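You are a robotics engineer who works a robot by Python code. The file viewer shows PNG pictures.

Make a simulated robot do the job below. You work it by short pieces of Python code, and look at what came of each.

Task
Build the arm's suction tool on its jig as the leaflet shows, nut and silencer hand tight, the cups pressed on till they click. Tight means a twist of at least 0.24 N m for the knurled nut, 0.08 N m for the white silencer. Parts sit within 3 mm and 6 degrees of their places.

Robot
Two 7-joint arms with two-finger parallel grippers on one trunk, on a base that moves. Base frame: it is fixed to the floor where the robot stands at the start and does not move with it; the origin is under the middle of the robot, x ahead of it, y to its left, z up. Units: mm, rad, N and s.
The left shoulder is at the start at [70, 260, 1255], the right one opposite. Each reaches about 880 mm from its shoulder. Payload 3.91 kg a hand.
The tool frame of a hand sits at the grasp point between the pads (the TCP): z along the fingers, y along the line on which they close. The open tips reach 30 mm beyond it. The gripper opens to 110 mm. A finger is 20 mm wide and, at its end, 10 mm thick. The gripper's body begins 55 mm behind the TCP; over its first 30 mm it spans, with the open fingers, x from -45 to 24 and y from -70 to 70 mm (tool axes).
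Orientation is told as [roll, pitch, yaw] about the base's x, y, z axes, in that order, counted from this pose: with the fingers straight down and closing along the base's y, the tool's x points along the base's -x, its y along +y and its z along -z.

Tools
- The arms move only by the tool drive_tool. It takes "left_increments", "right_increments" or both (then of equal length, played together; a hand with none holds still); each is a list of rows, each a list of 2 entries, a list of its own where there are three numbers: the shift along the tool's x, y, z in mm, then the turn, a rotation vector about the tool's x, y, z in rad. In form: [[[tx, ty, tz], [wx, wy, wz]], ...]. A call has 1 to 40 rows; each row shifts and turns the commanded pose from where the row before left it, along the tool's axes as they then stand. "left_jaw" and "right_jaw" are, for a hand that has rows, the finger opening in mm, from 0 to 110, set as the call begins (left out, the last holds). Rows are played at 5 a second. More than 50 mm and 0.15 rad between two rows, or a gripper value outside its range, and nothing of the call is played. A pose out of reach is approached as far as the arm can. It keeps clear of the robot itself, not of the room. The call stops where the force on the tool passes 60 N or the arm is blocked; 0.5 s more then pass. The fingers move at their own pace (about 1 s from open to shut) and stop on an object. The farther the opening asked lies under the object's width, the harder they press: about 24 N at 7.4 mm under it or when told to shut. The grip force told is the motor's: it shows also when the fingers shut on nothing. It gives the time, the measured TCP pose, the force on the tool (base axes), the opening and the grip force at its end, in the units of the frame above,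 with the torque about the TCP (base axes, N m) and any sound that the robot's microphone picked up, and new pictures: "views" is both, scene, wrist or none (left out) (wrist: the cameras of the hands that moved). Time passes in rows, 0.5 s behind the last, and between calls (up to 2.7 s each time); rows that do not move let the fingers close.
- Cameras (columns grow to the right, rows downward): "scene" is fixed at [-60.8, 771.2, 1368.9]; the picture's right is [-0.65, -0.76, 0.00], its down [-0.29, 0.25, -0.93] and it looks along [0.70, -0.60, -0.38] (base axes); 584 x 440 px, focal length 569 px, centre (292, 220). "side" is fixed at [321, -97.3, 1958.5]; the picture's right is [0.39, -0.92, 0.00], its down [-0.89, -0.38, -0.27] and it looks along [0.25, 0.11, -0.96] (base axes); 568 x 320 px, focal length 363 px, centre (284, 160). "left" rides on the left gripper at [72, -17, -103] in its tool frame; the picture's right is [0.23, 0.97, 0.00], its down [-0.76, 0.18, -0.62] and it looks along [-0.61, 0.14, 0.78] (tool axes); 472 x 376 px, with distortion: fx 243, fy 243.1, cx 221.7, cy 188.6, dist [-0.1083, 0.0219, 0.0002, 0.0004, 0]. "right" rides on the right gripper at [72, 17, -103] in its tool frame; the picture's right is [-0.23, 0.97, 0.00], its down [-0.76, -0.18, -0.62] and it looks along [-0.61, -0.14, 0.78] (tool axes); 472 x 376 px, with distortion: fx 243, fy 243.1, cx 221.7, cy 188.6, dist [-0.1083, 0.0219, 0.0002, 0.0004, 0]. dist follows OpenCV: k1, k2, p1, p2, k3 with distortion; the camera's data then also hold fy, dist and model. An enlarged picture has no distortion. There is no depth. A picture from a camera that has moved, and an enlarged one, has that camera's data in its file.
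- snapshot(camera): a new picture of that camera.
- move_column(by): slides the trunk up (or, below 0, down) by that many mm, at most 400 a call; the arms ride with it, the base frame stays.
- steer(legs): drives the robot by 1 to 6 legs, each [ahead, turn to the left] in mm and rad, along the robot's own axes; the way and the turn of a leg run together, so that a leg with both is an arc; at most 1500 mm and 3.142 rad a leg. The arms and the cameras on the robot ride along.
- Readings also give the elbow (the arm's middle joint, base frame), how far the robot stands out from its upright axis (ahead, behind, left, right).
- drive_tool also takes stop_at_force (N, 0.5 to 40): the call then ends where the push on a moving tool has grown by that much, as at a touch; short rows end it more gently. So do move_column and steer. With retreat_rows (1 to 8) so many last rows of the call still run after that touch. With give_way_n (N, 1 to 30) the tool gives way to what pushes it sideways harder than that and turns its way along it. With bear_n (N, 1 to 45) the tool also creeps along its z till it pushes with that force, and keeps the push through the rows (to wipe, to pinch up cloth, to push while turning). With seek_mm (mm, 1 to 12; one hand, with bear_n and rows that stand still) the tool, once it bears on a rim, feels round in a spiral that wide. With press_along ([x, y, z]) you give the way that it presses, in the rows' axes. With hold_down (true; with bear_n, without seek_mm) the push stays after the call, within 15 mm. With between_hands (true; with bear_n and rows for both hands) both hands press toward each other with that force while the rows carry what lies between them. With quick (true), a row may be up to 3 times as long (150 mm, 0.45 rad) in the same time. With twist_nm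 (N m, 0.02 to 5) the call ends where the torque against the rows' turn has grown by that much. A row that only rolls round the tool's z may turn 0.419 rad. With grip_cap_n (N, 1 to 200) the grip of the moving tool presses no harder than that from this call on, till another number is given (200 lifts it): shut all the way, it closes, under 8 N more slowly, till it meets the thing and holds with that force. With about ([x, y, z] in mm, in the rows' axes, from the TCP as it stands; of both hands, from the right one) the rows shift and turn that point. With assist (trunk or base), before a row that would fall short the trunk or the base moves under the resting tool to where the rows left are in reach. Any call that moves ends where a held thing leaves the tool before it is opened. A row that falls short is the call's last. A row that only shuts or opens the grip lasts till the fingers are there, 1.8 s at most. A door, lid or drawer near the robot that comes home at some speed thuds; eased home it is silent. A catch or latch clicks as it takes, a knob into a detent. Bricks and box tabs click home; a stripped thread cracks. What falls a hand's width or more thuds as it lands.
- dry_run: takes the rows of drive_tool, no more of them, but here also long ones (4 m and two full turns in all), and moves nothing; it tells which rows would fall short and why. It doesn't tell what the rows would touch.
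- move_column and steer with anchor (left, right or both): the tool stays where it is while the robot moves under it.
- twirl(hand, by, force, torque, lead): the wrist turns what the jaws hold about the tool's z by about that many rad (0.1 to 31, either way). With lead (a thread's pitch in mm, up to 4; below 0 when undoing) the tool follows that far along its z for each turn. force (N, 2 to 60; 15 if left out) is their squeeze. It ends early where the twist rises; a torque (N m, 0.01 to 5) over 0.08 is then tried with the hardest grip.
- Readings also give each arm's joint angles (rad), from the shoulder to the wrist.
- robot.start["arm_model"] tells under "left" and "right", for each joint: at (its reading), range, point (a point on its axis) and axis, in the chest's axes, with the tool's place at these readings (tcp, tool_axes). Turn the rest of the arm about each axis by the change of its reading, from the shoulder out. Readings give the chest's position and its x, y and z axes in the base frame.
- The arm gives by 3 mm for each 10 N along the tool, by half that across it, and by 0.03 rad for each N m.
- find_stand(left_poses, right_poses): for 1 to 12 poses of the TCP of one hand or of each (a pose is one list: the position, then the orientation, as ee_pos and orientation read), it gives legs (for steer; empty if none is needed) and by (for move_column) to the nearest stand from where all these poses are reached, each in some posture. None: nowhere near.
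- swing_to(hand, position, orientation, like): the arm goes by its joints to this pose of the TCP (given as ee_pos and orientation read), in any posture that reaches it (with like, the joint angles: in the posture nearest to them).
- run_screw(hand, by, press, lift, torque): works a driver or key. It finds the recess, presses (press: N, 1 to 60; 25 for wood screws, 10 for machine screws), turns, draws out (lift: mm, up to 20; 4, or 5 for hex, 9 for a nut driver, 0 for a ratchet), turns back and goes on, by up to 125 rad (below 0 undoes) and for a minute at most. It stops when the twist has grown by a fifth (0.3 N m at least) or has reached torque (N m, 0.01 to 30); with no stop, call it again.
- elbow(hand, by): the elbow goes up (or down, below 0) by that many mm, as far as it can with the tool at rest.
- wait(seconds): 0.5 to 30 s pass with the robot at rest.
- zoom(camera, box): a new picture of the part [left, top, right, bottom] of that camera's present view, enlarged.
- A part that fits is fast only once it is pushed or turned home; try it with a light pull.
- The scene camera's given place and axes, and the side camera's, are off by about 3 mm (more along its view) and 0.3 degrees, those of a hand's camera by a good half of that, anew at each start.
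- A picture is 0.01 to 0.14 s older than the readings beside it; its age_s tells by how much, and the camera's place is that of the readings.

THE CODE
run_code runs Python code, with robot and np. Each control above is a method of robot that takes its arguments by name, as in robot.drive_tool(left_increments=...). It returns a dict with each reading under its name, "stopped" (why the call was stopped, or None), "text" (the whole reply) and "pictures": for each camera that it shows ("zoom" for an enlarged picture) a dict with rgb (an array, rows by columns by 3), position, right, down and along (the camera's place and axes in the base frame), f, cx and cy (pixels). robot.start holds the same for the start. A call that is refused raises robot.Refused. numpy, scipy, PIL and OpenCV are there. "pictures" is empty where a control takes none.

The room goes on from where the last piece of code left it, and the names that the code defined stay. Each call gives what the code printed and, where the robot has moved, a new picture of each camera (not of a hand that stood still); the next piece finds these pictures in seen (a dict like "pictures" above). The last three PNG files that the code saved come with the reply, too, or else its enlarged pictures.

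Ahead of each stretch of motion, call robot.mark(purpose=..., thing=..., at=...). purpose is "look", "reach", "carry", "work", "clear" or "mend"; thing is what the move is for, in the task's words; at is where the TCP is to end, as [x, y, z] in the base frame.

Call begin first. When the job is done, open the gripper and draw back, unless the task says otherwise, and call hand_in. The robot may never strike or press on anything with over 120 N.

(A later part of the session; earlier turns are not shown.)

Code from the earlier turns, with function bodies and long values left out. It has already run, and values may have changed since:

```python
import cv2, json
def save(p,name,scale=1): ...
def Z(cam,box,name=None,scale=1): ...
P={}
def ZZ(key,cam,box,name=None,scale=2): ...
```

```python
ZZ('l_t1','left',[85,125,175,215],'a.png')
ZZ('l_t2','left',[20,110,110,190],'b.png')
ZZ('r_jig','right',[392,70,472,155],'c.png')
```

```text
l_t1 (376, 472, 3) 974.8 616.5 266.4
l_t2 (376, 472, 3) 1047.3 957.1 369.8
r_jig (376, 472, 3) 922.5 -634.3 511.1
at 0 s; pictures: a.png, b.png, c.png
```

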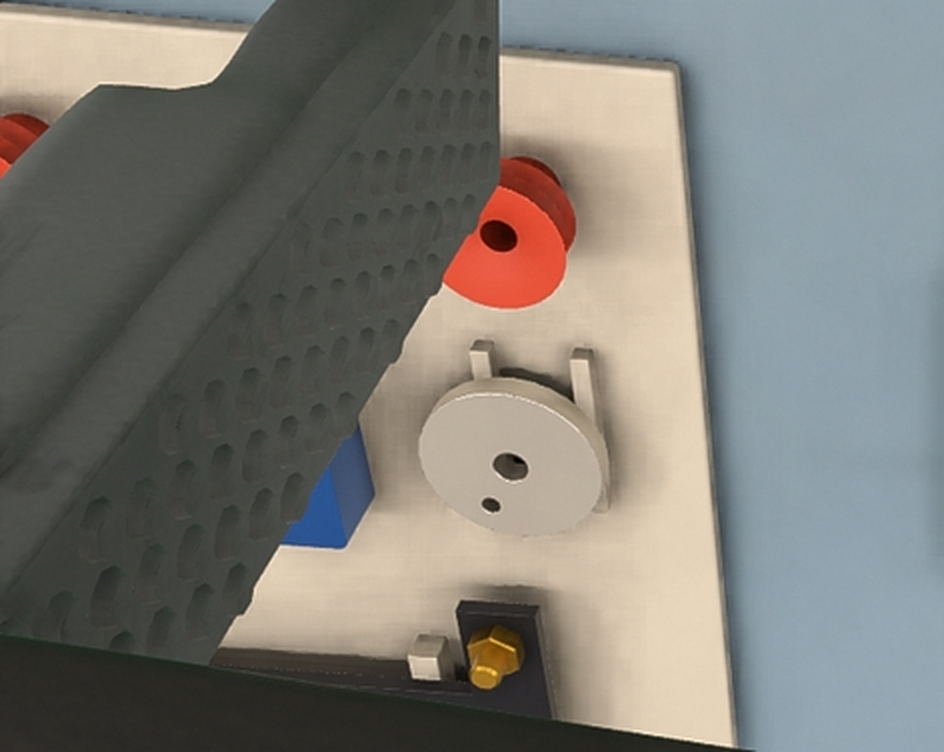

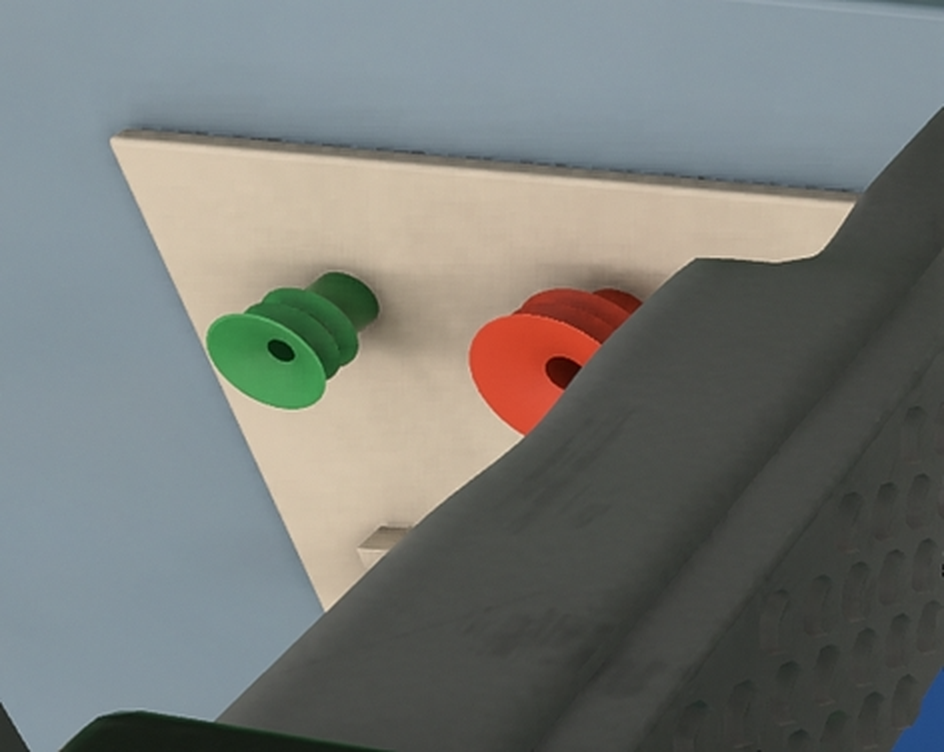

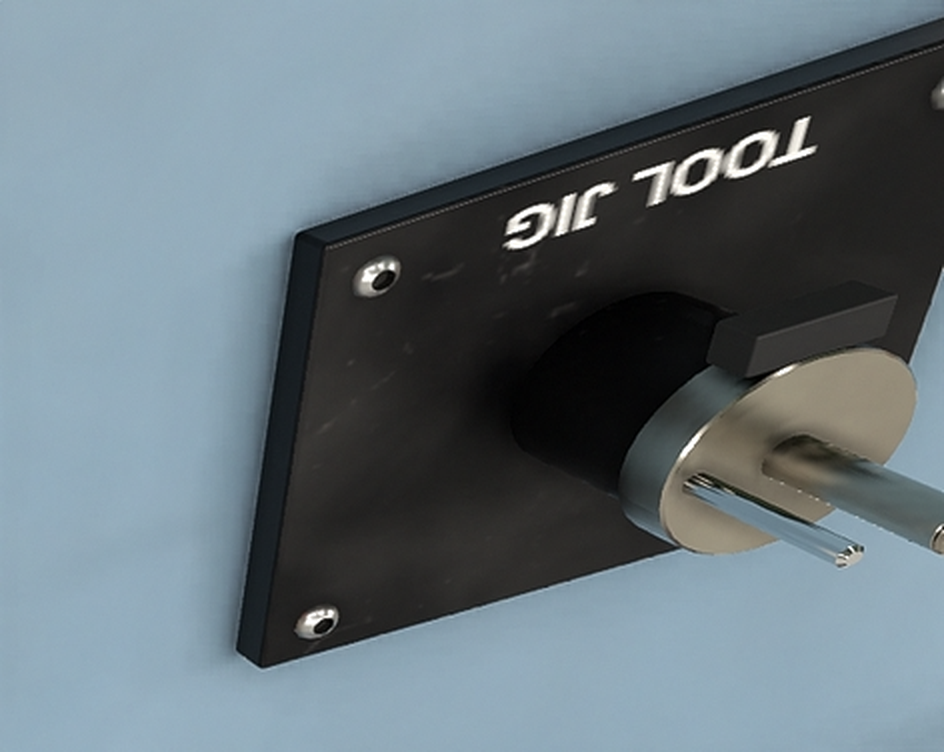

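```python
from scipy.spatial.transform import Rotation as Rot
from scipy.optimize import least_squares
np.set_printoptions(precision=2,suppress=True,linewidth=160)
R0=np.diag([-1.,1,-1])
def ori2R(o): return Rot.from_euler('xyz',o).as_matrix()@R0
def R2ori(R): return Rot.from_matrix(R@R0.T).as_euler('xyz')
OBS={
'sc_jig':dict(sFL=(560,740),sFR=(917,516),sBL=(184,568),cFL=(569,801),cFR=(992,530),cBL=(107,591),stud=(570,70),pin=(624,122),fl=(562,332)),
'l_jig':dict(sFR=(236,194),sFL=(728,235),sBR=(229,508),sBL=(676,544),cFR=(191,140),cFL=(783,191),cBR=(185,529),cBL=(714,568),stud=(456,670),pin=(377,612),fl=(464,497)),
'sd_jig':dict(sBL=(415,101),sBR=(818,209),sFL=(309,424),sFR=(721,536),cBL=(390,59),cBR=(869,186),cFL=(260,453),cFR=(751,589),stud=(540,196),pin=(612,232),fl=(554,262)),
'r_jig':dict(sFR=(382,279),sBR=(322,626),cFR=(326,247),cBR=(261,667),pin=(850,556)),
'sc_t1':dict(d0=(347,449),d1=(297,409),b0=(507,267),b1=(560,238),b2=(756,346),nut=(781,216),h0=(103,115),h1=(156,90),r1h=(773,561),r1=(777,531),g1=(985,400)),
'sc_t2':dict(h0=(620,417),h1=(673,391),nBL=(189,389),nBR=(671,173),nFR=(1042,281),nFL=(572,515),d0=(864,751),d1=(815,710),b0=(1025,568),b1=(1078,540)),
'sc_t3':dict(sil=(425,143),nut=(239,397),r2h=(631,487),r2=(635,460),g2=(812,347),g1=(443,580),tFR=(1086,506)),
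'sd_t1':dict(d0=(311,125),d1=(346,87),b0=(518,141),b1=(571,155),b2=(483,288),nut=(717,248),sil=(927,280),r1h=(211,365),r1=(213,362),g1=(422,420),r2h=(629,481),r2=(633,478),g2h=(842,539),g2=(846,536),tFL=(47,458)),
'sd_t2':dict(h0=(591,339),h1=(656,355),nBL=(351,93),nBR=(930,241),nFL=(274,393),nFR=(861,550)),
'l_t1':dict(d0=(510,466),d1=(491,505),r1h=(498,235),nFL=(484,677),tFL=(679,68)),
'l_t2':dict(g2h=(281,349),g2=(266,361),tFR=(111,139)),
'r_tray':dict(g2h=(227,386),g2=(228,391),r2h=(381,334),r2=(384,339),r1h=(723,220),r1=(731,224),nut=(385,484),sil=(272,559),b1=(508,485),b0=(546,474),h0=(516,635),h1=(483,644),nFR=(362,638),tFR=(104,314),tFL=(806,64)),
}
CE={c:np.zeros(6) for c in ['scene','side','left','right']}
def campose(p,ce=None):
    M=np.array([p['right'],p['down'],p['along']],float).T
    u,s,vt=np.linalg.svd(M); M=u@vt
    e=(CE if ce is None else ce)[p['cam']]
    return np.array(p['position'])+M@e[:3], M@Rot.from_rotvec(e[3:]).as_matrix()
def proj(p,X,ce=None,s=2):
    o,M=campose(p,ce); c=(np.asarray(X,float)-o)@M
    return s*np.stack([p['f']*c[...,0]/c[...,2]+p['cx'],p['f']*c[...,1]/c[...,2]+p['cy']],-1)
def ray(p,uv,s=2):
    o,M=campose(p); d=M@np.array([(uv[0]/s-p['cx'])/p['f'],(uv[1]/s-p['cy'])/p['f'],1]); return o,d/np.linalg.norm(d)
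def onz(p,uv,z,s=2):
    o,d=ray(p,uv,s); return o+d*(z-o[2])/d[2]
def tri(rs):
    A=sum(np.eye(3)-np.outer(d,d) for o,d in rs); b=sum((np.eye(3)-np.outer(d,d))@o for o,d in rs)
    return np.linalg.solve(A,b)
def bundle(OBS,verbose=True):
    names=sorted({n for k in OBS for n in OBS[k]})
    X0={n:tri([ray(P[k],OBS[k][n]) for k in OBS if n in OBS[k]]) for n in names}
    cams=list(CE)
    def unpack(x):
        ce={c:x[6*i:6*i+6]*np.array([1,1,1,1e-3,1e-3,1e-3]) for i,c in enumerate(cams)}
        X={n:x[24+3*i:27+3*i] for i,n in enumerate(names)}
        return ce,X
    def res(x):
        ce,X=unpack(x); r=[]
        for k in OBS:
            ns=list(OBS[k]); r.append(((proj(P[k],np.array([X[n] for n in ns]),ce)-np.array([OBS[k][n] for n in ns]))/1.2).ravel())
        for c in cams:
            s=np.array([2,2,4,.004,.004,.004])*(1 if c in('scene','side') else .6)
            r.append(ce[c]/s)
        return np.concatenate(r)
    x0=np.concatenate([np.zeros(24)]+[X0[n] for n in names])
    sol=least_squares(res,x0); ce,X=unpack(sol.x)
    if verbose:
        print('rms',np.sqrt(np.mean(sol.fun**2)),'max',abs(sol.fun).max())
        for c in cams: print(c,ce[c][:3],np.degrees(ce[c][3:]))
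    return ce,X
ce,X=bundle(OBS); CE.update(ce)
for n in X: print(n,X[n])
def ang(a,b): d=b-a; return np.degrees(np.arctan2(d[1],d[0])),np.linalg.norm(d[:2])
for a,b in [('stud','pin'),('fl','pin'),('cFL','cFR'),('sBL','sBR'),('sFL','sBL'),('d0','d1'),('b0','b1'),('b0','b2'),('h0','h1'),('nFL','nFR'),('nBL','nBR'),('nFL','nBL'),('tFL','tFR')]: print(a,b,ang(X[a],X[b]))
```

```text
rms 0.5017600085974441 max 2.2620306087730078
scene [1.41 1.75 1.24] [-0.15 -0.05 -0.17]
side [-0.21 -0.87 -0.44] [-0.01  0.04 -0.09]
left [0.26 0.31 1.45] [-0.08 -0.03  0.13]
right [-0.28  0.26 -2.22] [0.05 0.08 0.1 ]
b0 [ 663.78 -160.84  852.  ]
b1 [ 666.07 -178.84  851.86]
b2 [ 612.03 -167.6   852.11]
cBL [656.39 186.37 829.15]
cBR [674.2   48.41 829.67]
cFL [538.78 170.93 830.3 ]
cFR [556.53  33.24 829.79]
d0 [644.62 -94.97 842.09]
d1 [ 661.56 -101.01  842.12]
fl [606.09 109.68 881.27]
g1 [ 560.95 -164.22  860.76]
g2 [ 579.21 -303.5   860.51]
g2h [ 579.26 -303.43  854.8 ]
h0 [ 774.56 -172.01  843.82]
h1 [ 777.02 -190.04  843.68]
nBL [808.55 -86.09 861.97]
nBR [ 830.05 -246.11  861.05]
nFL [719.16 -97.77 861.95]
nFR [ 739.95 -257.03  861.25]
nut [ 657.92 -235.52  843.08]
pin [608.78  91.73 921.31]
r1 [551.77 -94.38 861.11]
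r1h [552.03 -94.49 855.35]
r2 [ 569.94 -233.82  860.44]
r2h [ 569.98 -233.73  855.07]
sBL [647.01 173.66 833.64]
sBR [661.75  58.33 833.13]
sFL [551.24 161.16 833.73]
sFR [566.09  45.76 833.56]
sil [ 664.3  -297.22  877.53]
stud [606.1  109.37 938.7 ]
tFL [507.9  -54.54 822.32]
tFR [ 546.29 -352.41  824.59]
stud pin (np.float64(-81.36811723818849), np.float64(17.83850055926638))
fl pin (np.float64(-81.47753173160984), np.float64(18.147307740843456))
cFL cFR (np.float64(-82.65625021853283), np.float64(138.8205721957916))
sBL sBR (np.float64(-82.71401149147253), np.float64(116.26236311567284))
sFL sBL (np.float64(7.432162167144543), np.float64(96.57914381741828))
d0 d1 (np.float64(-19.61814984057542), np.float64(17.982735636712373))
b0 b1 (np.float64(-82.72484665286713), np.float64(18.139637042221356))
b0 b2 (np.float64(-172.5608508730146), np.float64(52.188827323673365))
h0 h1 (np.float64(-82.22251197376782), np.float64(18.19762929228347))
nFL nFR (np.float64(-82.56432823660357), np.float64(160.60789654999743))
nBL nBR (np.float64(-82.34780012169252), np.float64(161.46514822465))
nFL nBL (np.float64(7.446395334859138), np.float64(90.14481728236393))
tFL tFR (np.float64(-82.65614645025043), np.float64(300.32687127607085))
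at 0 s; pictures: none, as the robot has not moved
```

```python
th=np.radians(7.4); ex=np.array([np.cos(th),np.sin(th),0]); ey=np.array([-np.sin(th),np.cos(th),0]); ez=np.array([0,0,1.])
def loc(Xw,O): d=Xw-O; return np.array([d@ex,d@ey,Xw[2]])
def zat(p,uv,xy):
    o,d=ray(p,uv); t=((np.array(xy[:2])-o[:2])@d[:2])/(d[:2]@d[:2]); return (o+t*d)[2]
def rad(p,uv,C):
    o,d=ray(p,uv); n=np.array([-d[1],d[0]]); n/=np.linalg.norm(n); return (C[:2]-o[:2])@n, zat(p,uv,C)
p=P['sc_t1']
print('disc',rad(p,(188,445),X['d0']),rad(p,(508,460),X['d0']))
a=onz(p,(345,517),842.1); print('disc front',a,zat(p,(343,563),a))
for uv in [(376,262),(493,197),(893,324),(779,396)]: print('blk',loc(onz(p,uv,852),X['b0']))
a=onz(p,(890,325),852); print('blk bottom',zat(p,(878,457),a))
a=onz(p,(376,263),852); print('blk bottom',zat(p,(367,386),a))
print('nut',rad(p,(690,215),X['nut']),rad(p,(873,222),X['nut']))
print('red',[rad(p,uv,X['r1']) for uv in [(655,522),(899,541),(663,575),(881,593),(659,617),(877,635),(706,668),(819,680),(702,712),(816,722)]])
print('green',[rad(p,uv,X['g1']) for uv in [(905,393),(1064,406),(912,444),(1046,456),(908,487),(1042,499),(927,520),(1013,528),(922,573),(1009,580)]])
p=P['sc_t3']
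print('sil',[rad(p,uv,X['sil']) for uv in [(378,140),(473,147),(363,302),(456,309),(358,322),(457,328)]])
print('nut',[rad(p,uv,X['nut']) for uv in [(149,393),(330,404),(324,470)]])
p=P['sc_t2']
for uv in [(94,477),(583,645),(665,603),(502,546),(895,350),(1057,393),(1125,360),(581,254),(727,297),(331,488)]: print('H',loc(onz(p,uv,843.8),X['h0']))
a=onz(p,(583,645),843.8); print('H bottom',zat(p,(582,672),a))
print('nipFL',[rad(p,uv,X['nFL']) for uv in [(546,520),(600,523),(545,560),(524,578),(614,580),(524,602)]])
print('nipFR',[rad(p,uv,X['nFR']) for uv in [(1028,286),(1057,288),(1026,320),(999,336),(1079,340),(998,362)]])
p=P['sd_t1']
for uv in [(210,214),(226,217),(297,237),(313,240),(253,52)]: print('rail',loc(onz(p,uv,832),X['d0']))
for uv in [(588,246),(618,252),(613,281),(582,275)]: print('fitting',loc(onz(p,uv,840),X['b0']))
p=P['sd_t2']
for uv in [(415,199),(449,206),(367,397),(401,405),(770,290),(804,297),(722,490),(760,497)]: print('Hrail',loc(onz(p,uv,837),X['h0']))
ZZ('tmp','scene',[410,215,450,245],'a.png')
ZZ('tmp','right',[245,130,315,200],'b.png')
ZZ('tmp','left',[110,155,160,200],'c.png')
```

```text
disc (np.float64(-27.84791283841491), np.float64(840.8760085856767)) (np.float64(28.181514913510355), np.float64(842.8140182735576))
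disc front [626.79 -73.98 842.1 ] 833.2171161728617
blk [ 19.17  14.38 852.  ]
blk [ 19.6  -26.08 852.  ]
blk [-65.52 -25.38 852.  ]
blk [-66.05  15.66 852.  ]
blk bottom 825.5660455943238
blk bottom 826.944685295571
nut (np.float64(-16.95030672545492), np.float64(841.63446843173)) (np.float64(17.115080702166193), np.float64(843.818328844861))
red [(np.float64(-19.931502703137628), np.float64(860.5009125092959)), (np.float64(19.8273744191852), np.float64(861.827340911289)), (np.float64(-17.845386583112283), np.float64(850.83123955219)), (np.float64(17.80906651329368), np.float64(851.9041026556654)), (np.float64(-17.878008582634106), np.float64(842.9459569122328)), (np.float64(17.86892560812746), np.float64(844.0796335363948)), (np.float64(-9.406428373404529), np.float64(834.2950851780358)), (np.float64(9.223392568921291), np.float64(834.4191392830614)), (np.float64(-9.386317114478917), np.float64(825.9585665891534)), (np.float64(9.424258016821787), np.float64(826.5113186419084))]
green [(np.float64(-13.52866248937347), np.float64(860.3683444260556)), (np.float64(13.311191068597209), np.float64(861.350580618388)), (np.float64(-11.449539777441624), np.float64(850.7860640012036)), (np.float64(11.259685204734001), np.float64(851.4665577711222)), (np.float64(-11.362281333028847), np.float64(842.4609119480673)), (np.float64(11.405661152822239), np.float64(843.186693692631)), (np.float64(-7.557794865635859), np.float64(836.5185999099605)), (np.float64(7.090089681755208), np.float64(836.9442214697063)), (np.float64(-7.448998527027154), np.float64(826.1649837541637)), (np.float64(7.395598185901284), np.float64(826.8439784101378))]
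sil [(np.float64(-9.032119486108211), np.float64(877.28583395017)), (np.float64(9.00055535380859), np.float64(877.7199811899445)), (np.float64(-8.72712287859739), np.float64(842.9622410140965)), (np.float64(9.099200299247524), np.float64(843.476886397814)), (np.float64(-9.290633916284525), np.float64(838.613869782163)), (np.float64(9.678773256053244), np.float64(839.4850700715263))]
nut [(np.float64(-16.84475556155302), np.float64(842.1878642390205)), (np.float64(16.920106030362458), np.float64(843.5042559074246)), (np.float64(17.045644876028756), np.float64(829.7481549310722))]
H [ 57.65  93.31 843.8 ]
H [-57.85  93.23 843.8 ]
H [-58.16  67.75 843.8 ]
H [-20.27  66.93 843.8 ]
H [-20.74 -65.98 843.8 ]
H [-57.18 -68.55 843.8 ]
H [-57.97 -92.71 843.8 ]
H [ 57.39 -66.66 843.8 ]
H [ 20.91 -67.09 843.8 ]
H [ 20.51  66.73 843.8 ]
H bottom 838.3709108191796
nipFL [(np.float64(-4.7217557687306675), np.float64(860.7491296316648)), (np.float64(5.168712036539949), np.float64(860.7317451983829)), (np.float64(-4.536944437333918), np.float64(852.6973193714114)), (np.float64(-8.224792789873144), np.float64(848.8520858633711)), (np.float64(8.288677554431166), np.float64(849.4440740535584)), (np.float64(-8.008334745372636), np.float64(843.9954461272521))]
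nipFR [(np.float64(-2.815483878464053), np.float64(859.9836193802207)), (np.float64(2.910396188480233), np.float64(860.0178391762037)), (np.float64(-2.685617889519798), np.float64(852.6467583324819)), (np.float64(-7.764795463576381), np.float64(848.7740740703141)), (np.float64(8.054498410974336), np.float64(849.2203192940271)), (np.float64(-7.56811931630075), np.float64(843.1359568730062))]
rail [-36.59  25.21 832.  ]
rail [-36.14  19.73 832.  ]
rail [-36.4   -5.13 832.  ]
rail [-35.95 -10.6  832.  ]
rail [ 22.79  25.23 832.  ]
fitting [-25.6  -31.89 840.  ]
fitting [-24.9  -42.04 840.  ]
fitting [-35.07 -42.59 840.  ]
fitting [-35.87 -32.14 840.  ]
Hrail [ 29.7  55.2 837. ]
Hrail [ 30.22  45.62 837.  ]
Hrail [-30.45  54.82 837.  ]
Hrail [-30.18  45.3  837.  ]
Hrail [ 29.99 -45.46 837.  ]
Hrail [ 30.51 -54.93 837.  ]
Hrail [-30.36 -44.64 837.  ]
Hrail [-29.52 -55.04 837.  ]
tmp (440, 584, 3) 8313.3 -1722.8 74.0
tmp (376, 472, 3) 1277.8 -76.2 315.1
tmp (376, 472, 3) 1985.0 958.4 281.3
at 0 s; pictures: a.png, b.png, c.png
```

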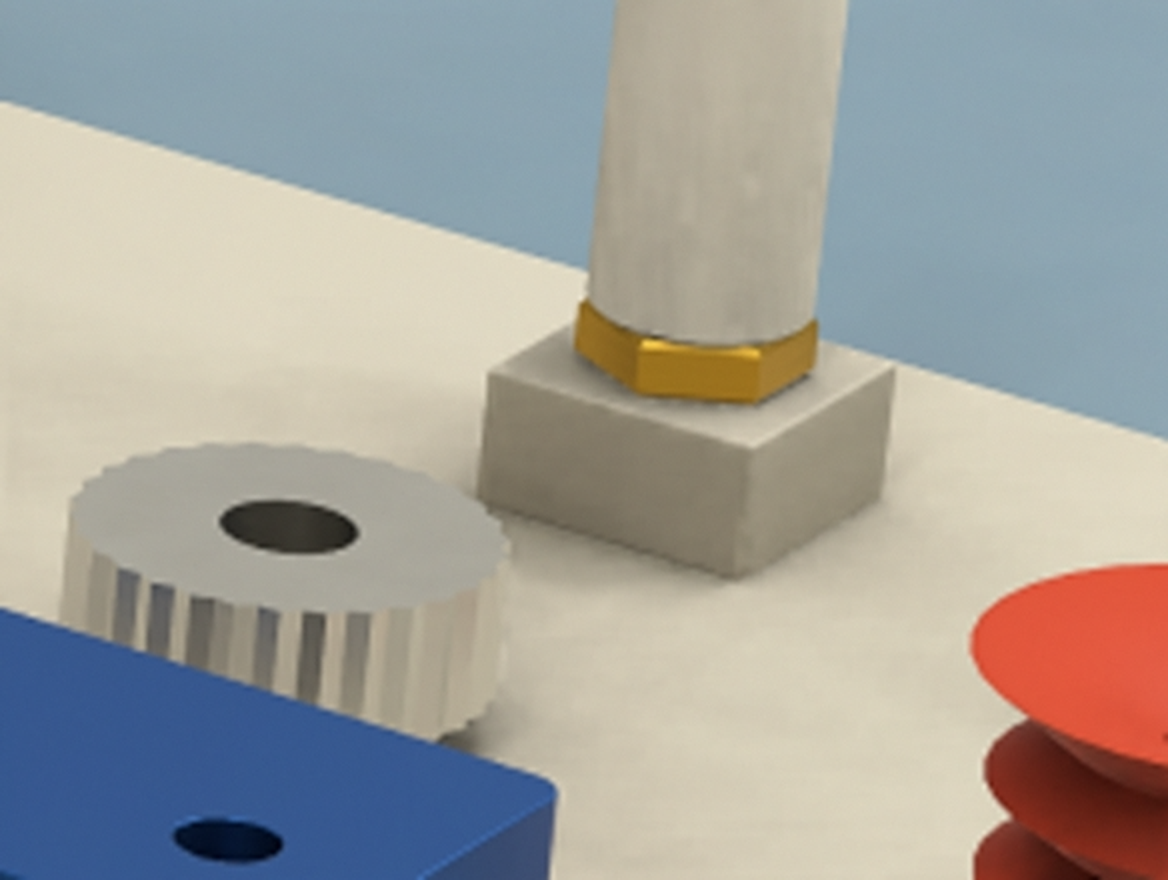

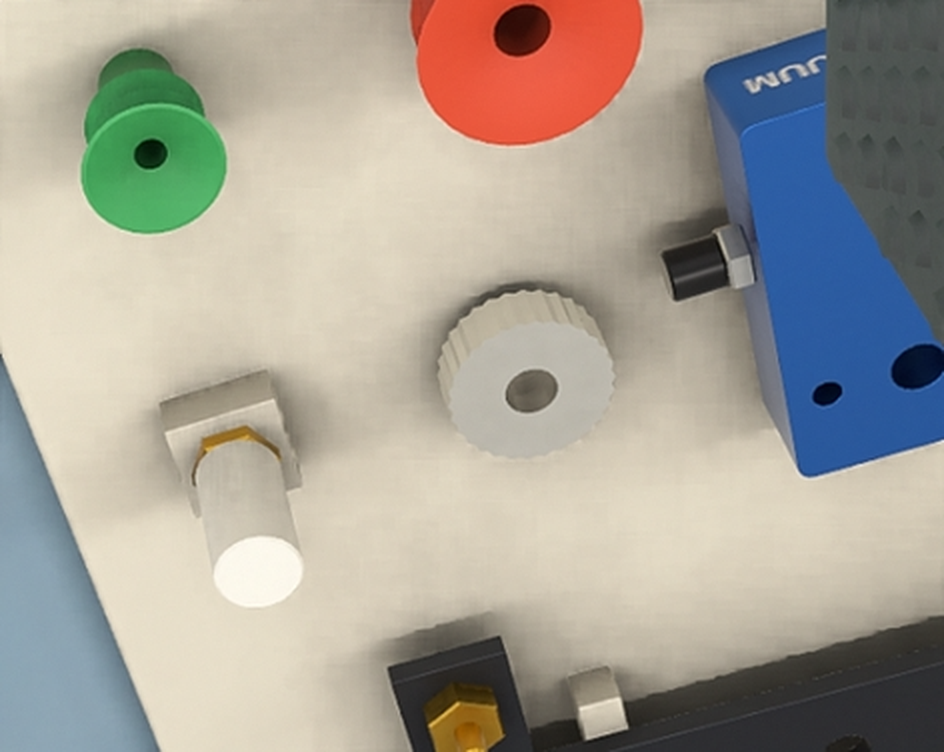

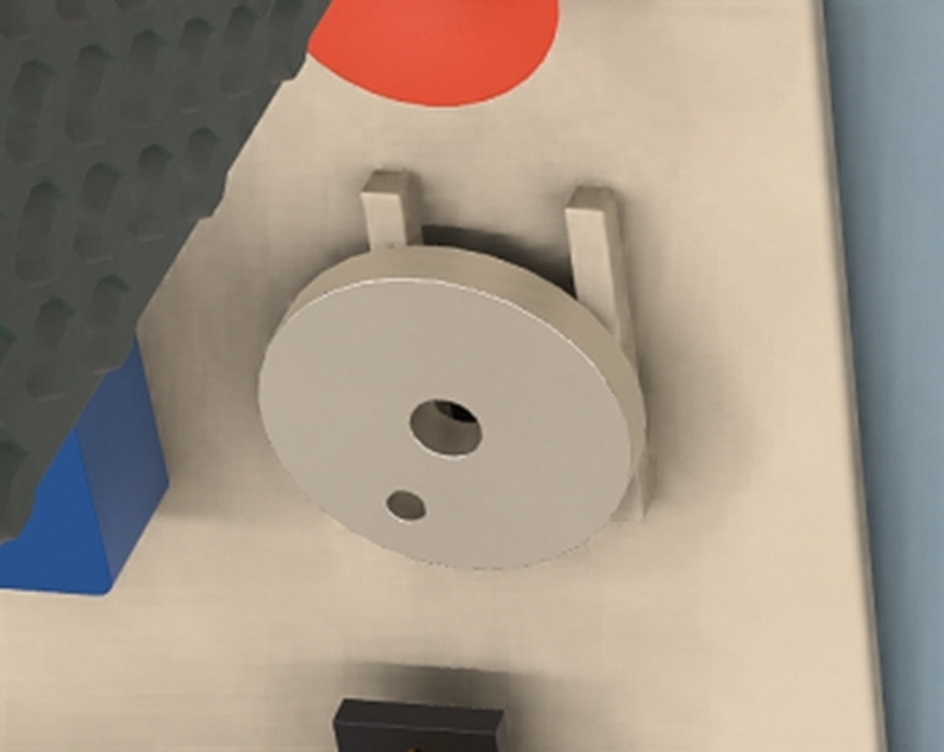

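```python
J=X['fl'].copy(); J[:2]=(X['fl'][:2]+X['stud'][:2])/2
def W(O,x,y,z): 
    r=np.array(O,float)+x*ex+y*ey; r[2]=z; return r
def pose(p,yaw): return [float(v) for v in p]+[0,0,float(np.radians(yaw))]
poses=[pose(W(X['d0'],0,0,860),70),pose(W(X['b0'],0,-5,860),7.4),pose(W(X['h0'],0,0,867),97.4),pose(W(J,0,0,910),7.4),pose(W(J,0,0,990),97.4),
 pose(W(X['sil'],0,0,880),50),pose(W(X['g2'],0,0,860),50),pose(W(J,45,80,970),50),pose(W(J,-45,80,970),50),pose(W(J,45,-80,970),50)]
r=robot.find_stand(right_poses=poses); print(r['text'])
def rows_between(p0,Ra,p1,Rb,n):
    out=[];Rp=Ra;pp=np.array(p0,float); rv=Rot.from_matrix(Ra.T@Rb).as_rotvec()
    for i in range(1,n+1):
        pi=np.array(p0)+(np.array(p1)-np.array(p0))*i/n; Ri=Ra@Rot.from_rotvec(rv*i/n).as_matrix()
        out.append([(Rp.T@(pi-pp)).tolist(),Rot.from_matrix(Rp.T@Ri).as_rotvec().tolist()]); Rp=Ri;pp=pi
    return out
S=robot.start
for q in poses:
    r=robot.dry_run(right_increments=rows_between(S['right_ee_pos'],ori2R(S['right_orientation']),q[:3],ori2R(q[3:]),14)); print(np.array(q),r['text'])
print(r.keys())
```

```text
legs: [[150.0, 0.0], [0.0, 0.262]]
by: -100.0
[644.62 -94.97 860.     0.     0.     1.22] every row is in reach
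[ 664.42 -165.8   860.      0.      0.      0.13] every row is in reach
[ 774.56 -172.01  867.      0.      0.      1.7 ] right hand would fall short: row 12, 13, 14 (row 12: joint 3 at its end (1 is at the shoulder); short by 23.0 mm and 0.07 rad; no clear posture reaches the last pose from here; it does with the base 100.0 mm ahead and 0.0 to the left and the trunk moved by -150.0; with assist the robot looks for a place from which the rows are in reach)
[606.1  109.52 910.     0.     0.     0.13] right hand would fall short: row 13, 14 (row 13: joint 2 at its end (1 is at the shoulder); short by 9.0 mm and 0.0 rad; no clear posture reaches the last pose from here; it does with the base 100.0 mm ahead and 0.0 to the left; it does with the tool turned by [0.209, -0.157, 0.0] rad about the base axes; with assist the robot looks for a place from which the rows are in reach)
[606.1  109.52 990.     0.     0.     1.7 ] right hand would fall short: row 13, 14 (row 13: joint 2 at its end (1 is at the shoulder); short by 3.0 mm and 0.017 rad; no clear posture reaches the last pose from here; it does with the base 100.0 mm ahead and 0.0 to the left; it does with the tool turned by [0.035, -0.262, 0.0] rad about the base axes; with assist the robot looks for a place from which the rows are in reach)
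[ 664.3  -297.22  880.      0.      0.      0.87] every row is in reach
[ 579.21 -303.5   860.      0.      0.      0.87] every row is in reach
[640.42 194.65 970.     0.     0.     0.87] right hand would fall short: row 11, 12, 13, 14 (row 11: joint 2 at its end (1 is at the shoulder); short by 6.0 mm and 0.0 rad; no clear posture reaches the last pose from here; with assist the robot looks for a place from which the rows are in reach)
[551.17 183.06 970.     0.     0.     0.87] right hand would fall short: row 13, 14 (row 13: joint 2 at its end (1 is at the shoulder); short by 34.0 mm and 0.052 rad; no clear posture reaches the last pose from here; it does with the tool turned by [0.192, -0.175, 0.0] rad about the base axes; with assist the robot looks for a place from which the rows are in reach)
[661.02  35.99 970.     0.     0.     0.87] right hand would fall short: row 14 (row 14: joint 2, 3 at its end (1 is at the shoulder); short by 20.0 mm and 0.035 rad; another posture of the arm reaches the last pose; with assist the robot looks for a place from which the rows are in reach)
dict_keys(['stopped', 'text', 'right hand would fall short', 'pictures'])
at 0 s; pictures: scene, side
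```

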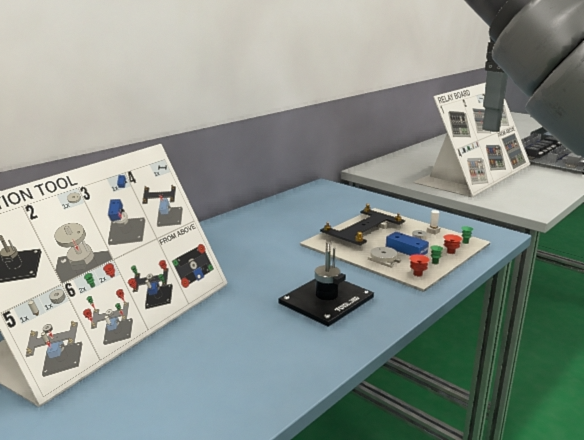

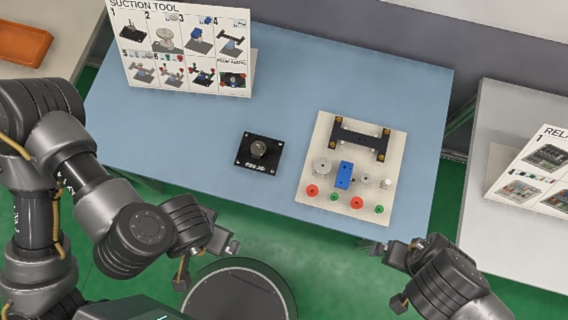

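```python
AM=robot.start['arm_model']
def fk(hand,q):
    m=AM[hand]; R=np.eye(3); t=np.zeros(3); pts=[]
    for i in range(7):
        a=np.array(m['axis'][i]); a/=np.linalg.norm(a); pt=np.array(m['point'][i])
        pts.append(R@pt+t)
        Ri=cv2.Rodrigues(a*(q[i]-m['at'][i]))[0]
        t=R@(pt-Ri@pt)+t; R=R@Ri
    return R@np.array(m['tcp'])+t, R@np.array(m['tool_axes']).T, np.array(pts)
def ik(hand,p,R,stand,q0=None,w=.5):
    cx,cy,h,cz=stand; Rc=Rot.from_euler('z',h).as_matrix()
    pl=Rc.T@(np.array(p)-np.array([cx,cy,cz])); Rl=Rc.T@R
    rg=np.array(AM[hand]['range']); mid=rg.mean(1); hw=(rg[:,1]-rg[:,0])/2
    lo=rg[:,0].copy();hi=rg[:,1].copy(); lo[6]=-9;hi[6]=9
    def res(q):
        a,b,_=fk(hand,q)
        return np.concatenate([a-pl,200*cv2.Rodrigues(b@Rl.T)[0].ravel(),w*(((q-mid)/hw)**4)[:6]])
    s=least_squares(res,np.array(AM[hand]['at']) if q0 is None else q0,bounds=(lo,hi),max_nfev=150)
    q=s.x; return q,np.linalg.norm(s.fun[:6]),np.minimum(q-rg[:,0],rg[:,1]-q)[:6].min()
import time
t0=time.time()
test=[poses[i] for i in (0,2,3,4,6,7,8)]
for stand in [(150,0,.26,1155),(150,0,.26,1255),(140,25,.35,1205),(140,25,.35,1105),(130,35,.5,1155)]:
    print(stand)
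    for q in test:
        s,e,m=ik('right',q[:3],ori2R(q[3:]),stand); print('  ',np.array(q)[[0,1,2,5]],s,round(e,1),round(m,2),fk('right',s)[2][3])
print(time.time()-t0)
```

```text
(150, 0, 0.26, 1155)
   [644.62 -94.97 860.     1.22] [ 1.85  0.51 -2.13  2.07 -1.09  0.02  2.11] 0.0 0.38 [ 404.09 -421.51   79.47]
   [ 774.56 -172.01  867.      1.7 ] [ 1.82  0.63 -2.13  1.6  -1.15  0.19  1.08] 0.0 0.31 [ 384.39 -462.58   64.34]
   [606.1  109.52 910.     0.13] [ 1.8   0.03 -1.83  1.73 -1.28  0.19  3.4 ] 0.0 0.18 [ 440.45 -239.57   79.68]
   [606.1  109.52 990.     1.7 ] [ 2.    0.03 -1.83  1.74 -1.26  0.38  1.85] 0.0 0.21 [ 417.5  -242.16  151.51]
   [ 579.21 -303.5   860.      0.87] [ 1.9   1.19 -2.15  2.39 -1.3  -0.11  2.11] 0.0 0.12 [ 231.68 -601.32   37.98]
   [640.42 194.65 970.     0.87] [ 1.94 -0.21 -1.92  1.27 -1.27  0.47  2.45] 0.0 0.19 [ 412.45 -151.21  122.13]
   [551.17 183.06 970.     0.87] [ 1.95 -0.18 -1.77  1.62 -1.28  0.35  2.78] 0.0 0.18 [ 413.15 -161.31  128.58]
(150, 0, 0.26, 1255)
   [644.62 -94.97 860.     1.22] [ 1.61  0.48 -2.17  1.92 -1.01 -0.15  2.  ] 0.0 0.4 [ 417.54 -412.34   -2.  ]
   [ 774.56 -172.01  867.      1.7 ] [ 1.6   0.6  -2.12  1.47 -1.05  0.07  1.01] 0.0 0.42 [ 396.69 -452.95   -6.91]
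   [606.1  109.52 910.     0.13] [ 1.62 -0.01 -1.95  1.64 -1.19  0.03  3.34] 0.0 0.28 [ 448.03 -228.41    8.84]
   [606.1  109.52 990.     1.7 ] [ 1.79  0.01 -1.88  1.72 -1.23  0.17  1.83] 0.0 0.23 [ 441.71 -235.75   72.44]
   [ 579.21 -303.5   860.      0.87] [ 1.36  1.18 -1.87  2.21 -1.21 -0.35  1.94] 0.0 0.26 [ 236.97 -597.97  -44.21]
   [640.42 194.65 970.     0.87] [ 1.76 -0.23 -2.    1.25 -1.17  0.32  2.46] 0.0 0.17 [ 427.66 -145.68   54.89]
   [551.17 183.06 970.     0.87] [ 1.76 -0.22 -1.9   1.59 -1.19  0.18  2.77] 0.0 0.18 [ 428.17 -149.92   60.01]
(140, 25, 0.35, 1205)
   [644.62 -94.97 860.     1.22] [ 1.72  0.7  -2.14  2.09 -1.1  -0.12  2.02] 0.0 0.36 [ 374.42 -484.68   29.45]
   [ 774.56 -172.01  867.      1.7 ] [ 1.7   0.82 -2.08  1.61 -1.15  0.07  0.99] 0.0 0.31 [ 346.18 -519.44   21.05]
   [606.1  109.52 910.     0.13] [ 1.79  0.16 -2.01  1.87 -1.12  0.09  3.47] 0.0 0.34 [ 441.59 -293.51   69.25]
   [606.1  109.52 990.     1.7 ] [ 1.89  0.21 -1.85  1.9  -1.27  0.23  1.91] 0.0 0.19 [ 430.04 -308.09  109.88]
   [ 579.21 -303.5   860.      0.87] [ 1.54  1.42 -1.9   2.31 -1.3  -0.24  1.9 ] 0.0 0.16 [ 155.2  -629.71  -12.31]
   [640.42 194.65 970.     0.87] [ 1.83 -0.01 -1.89  1.47 -1.27  0.29  2.53] 0.0 0.19 [ 438.09 -226.88   86.13]
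   [551.17 183.06 970.     0.87] [ 1.9  -0.04 -1.89  1.81 -1.17  0.24  2.89] 0.0 0.3 [ 430.29 -217.    111.14]
(140, 25, 0.35, 1105)
   [644.62 -94.97 860.     1.22] [ 1.97  0.73 -2.08  2.2  -1.21  0.1   2.11] 0.0 0.26 [ 352.43 -492.29  101.57]
   [ 774.56 -172.01  867.      1.7 ] [ 1.93  0.84 -2.09  1.68 -1.3   0.21  1.03] 0.0 0.16 [ 330.93 -523.25   81.62]
   [606.1  109.52 910.     0.13] [ 2.02  0.18 -1.97  1.92 -1.13  0.31  3.51] 0.0 0.33 [ 414.86 -300.48  153.18]
   [606.1  109.52 990.     1.7 ] [ 2.17  0.2  -1.89  1.88 -1.2   0.49  1.9 ] 0.0 0.27 [ 387.37 -306.77  202.83]
   [ 579.21 -303.5   860.      0.87] [ 2.42  1.41 -2.43  2.44 -1.47  0.06  2.03] 0.0 0.0 [ 140.73 -630.29   44.73]
   [640.42 194.65 970.     0.87] [ 2.06 -0.02 -1.92  1.47 -1.27  0.52  2.53] 0.0 0.2 [ 408.8  -223.71  167.13]
   [551.17 183.06 970.     0.87] [ 2.09 -0.01 -1.8   1.8  -1.22  0.46  2.87] 0.0 0.24 [ 401.28 -227.86  182.38]
(130, 35, 0.5, 1155)
   [644.62 -94.97 860.     1.22] [ 1.85  0.99 -2.1   2.27 -1.25 -0.07  2.08] 0.0 0.22 [ 296.07 -561.02   48.29]
   [ 774.56 -172.01  867.      1.7 ] [ 1.86  1.1  -2.1   1.75 -1.29  0.08  0.99] 0.0 0.18 [ 260.35 -585.79   41.14]
   [606.1  109.52 910.     0.13] [ 1.99  0.36 -2.13  2.08 -1.04  0.16  3.6 ] 0.0 0.43 [ 408.81 -367.06  133.32]
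   [606.1  109.52 990.     1.7 ] [ 2.07  0.42 -1.93  2.08 -1.22  0.33  2.01] 0.0 0.24 [ 388.72 -386.08  162.98]
   [ 579.21 -303.5   860.      0.87] [ 1.43  1.74 -1.59  2.41 -1.45 -0.1   1.86] 0.0 0.02 [  38.15 -638.31    3.96]
   [640.42 194.65 970.     0.87] [ 1.94  0.23 -1.89  1.69 -1.3   0.33  2.65] 0.0 0.17 [ 422.89 -317.27  127.31]
   [551.17 183.06 970.     0.87] [ 2.02  0.18 -1.89  2.   -1.17  0.31  3.01] 0.0 0.29 [ 413.99 -298.75  155.56]
1.8252003192901611
at 0 s; pictures: none, as the robot has not moved
```

```python
LOG=[]
def show(r,hand='right'):
    global LAST; LAST=r; LOG.append(r)
    print('t',r['time'],'stopped:',r['stopped'])
    print(' pos',np.array(r[hand+'_ee_pos']),'ori deg',np.degrees(r[hand+'_orientation']),'F',r[hand+'_wrist_force'],'T',r[hand+'_torque'],'gap',r[hand+'_finger_gap'],'grip',r[hand+'_grasp_force'])
    print(' q',r[hand+'_joint angles'],'chest',r['chest position'])
    for k in r:
        if k not in robot.start: print('  ',k,':',r[k])
robot.mark(purpose='reach',thing='spacer disc',at=[640,-165,1182])
r=robot.steer(legs=[[150,0.3]]); print(r['text']); LAST=r
```

```text
time: 2.0
left_ee_pos: [427.3, 171.9, 1228.5]
left_orientation: [0.0, 0.0, 0.306]
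left_wrist_force: [-0.4, 0.0, 0.0]
left_torque: [0.01, -0.02, -0.03]
left_finger_gap: 109.9
left_grasp_force: 0.1
left_joint angles: [2.203, 0.188, -1.297, 2.251, -1.421, 0.716, -2.503]
left_elbow: [409.2, 421.5, 1484.3]
right_ee_pos: [642.2, -163.3, 1181.7]
right_orientation: [0.002, 0.0, 0.303]
right_wrist_force: [0.6, -0.1, 0.1]
right_torque: [0.02, 0.0, -0.03]
right_finger_gap: 109.9
right_grasp_force: 0.1
right_joint angles: [2.368, 0.834, -1.963, 2.178, -1.461, 0.55, 2.843]
right_elbow: [564.5, -395.2, 1441.1]
trunk travel left (down, up): [-765.0, 175.0]
robot x, y, heading: [149.7, 21.2, 0.301]
stands out: [465.0, 284.0, 378.0, 597.0]
chest position: [147.0, 22.3, 1255.6]
chest axes: [[0.9541, 0.2995, 0.0005], [-0.2995, 0.9541, 0.0004], [-0.0004, -0.0006, 1.0]]
at 2 s; pictures: scene, right, left, side
```

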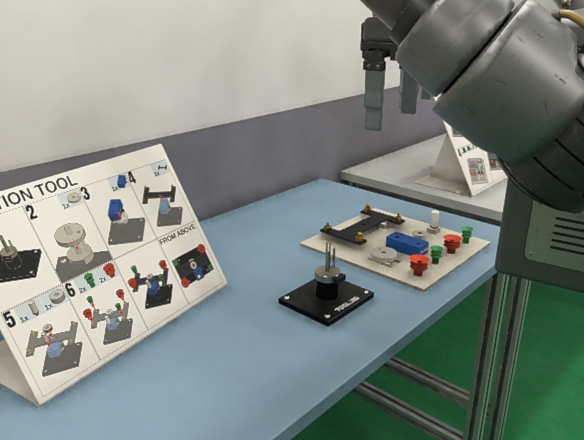

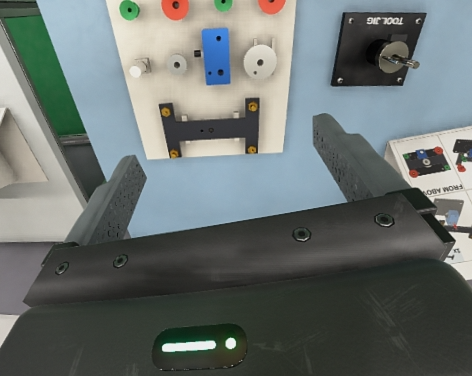

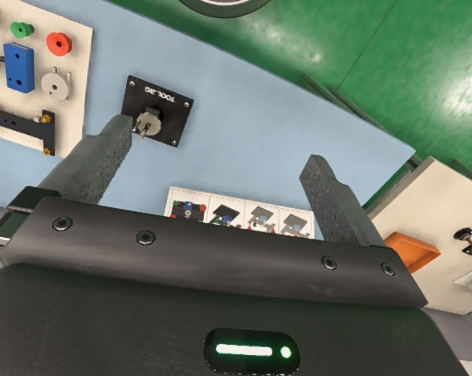

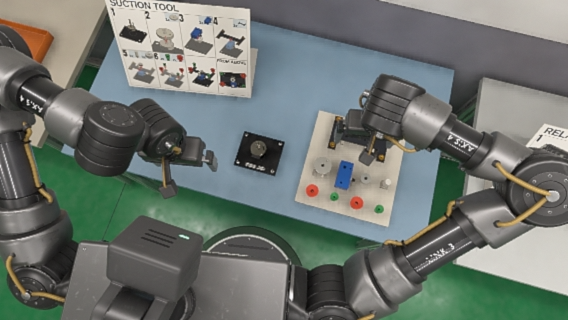

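```python
POSEID=1
for k in P: P[k]['pid']=0
def ZZ(key,cam,box,name=None,scale=2):
    p=Z(cam,[int(round(v)) for v in box],name,scale); p['cam']=cam; p['pid']=POSEID; P[key]=p
    return p
def fullproj(p,cam,Xw):
    q=dict(p); q['cam']=cam; q.pop('pid',None); o,M=campose(q); c=(np.asarray(Xw,float)-o)@M
    x,y=c[0]/c[2],c[1]/c[2]
    if 'dist' in p:
        r2=x*x+y*y; k=1+p['dist'][0]*r2+p['dist'][1]*r2*r2; x*=k;y*=k
    return np.array([p['f']*x+p['cx'],p['f']*y+p['cy']])
def ZA(key,cam,Xw,mag=6,name=None):
    p=robot.snapshot(camera=cam)['pictures'][cam]; H,Wd=p['rgb'].shape[:2]
    u,v=fullproj(p,cam,Xw); w=Wd/mag/2;h=H/mag/2
    u=np.clip(u,w,Wd-w); v=np.clip(v,h,H-h)
    return ZZ(key,cam,[u-w,v-h,u+w,v+h],name)
for rr,pics in ((robot.start,robot.start['pictures']),(LAST,seen)):
    for h in ('left','right'):
        R=ori2R(rr[h+'_orientation']); p=pics[h]
        print(h,R.T@(p['position']-np.array(rr[h+'_ee_pos'])),(1000*R.T@p['along']),(1000*R.T@p['right']))
ZZ('r1_a','right',[185,10,295,98],'a.png'); ZZ('r1_b','right',[110,0,220,88]); ZZ('r1_h','right',[155,85,265,173]); ZZ('r1_jig','right',[325,5,435,93],'b.png')
ZZ('l1_jig','left',[108,70,208,150],'c.png'); ZZ('l1_t','left',[0,15,110,105]);
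```

```text
left [  72.71  -16.32 -104.29] [-605.36  139.01  783.75] [225.23 974.33   1.15]
right [  70.34   16.97 -102.68] [-606.97 -143.13  781.77] [-228.25  973.66    0.89]
left [  74.34  -17.21 -105.3 ] [-608.36  139.09  781.4 ] [225.16 974.29   1.7 ]
right [  71.29   17.15 -103.27] [-606.34 -142.61  782.42] [-229.4   973.4    -0.35]
at 2 s; pictures: a.png, b.png, c.png
```

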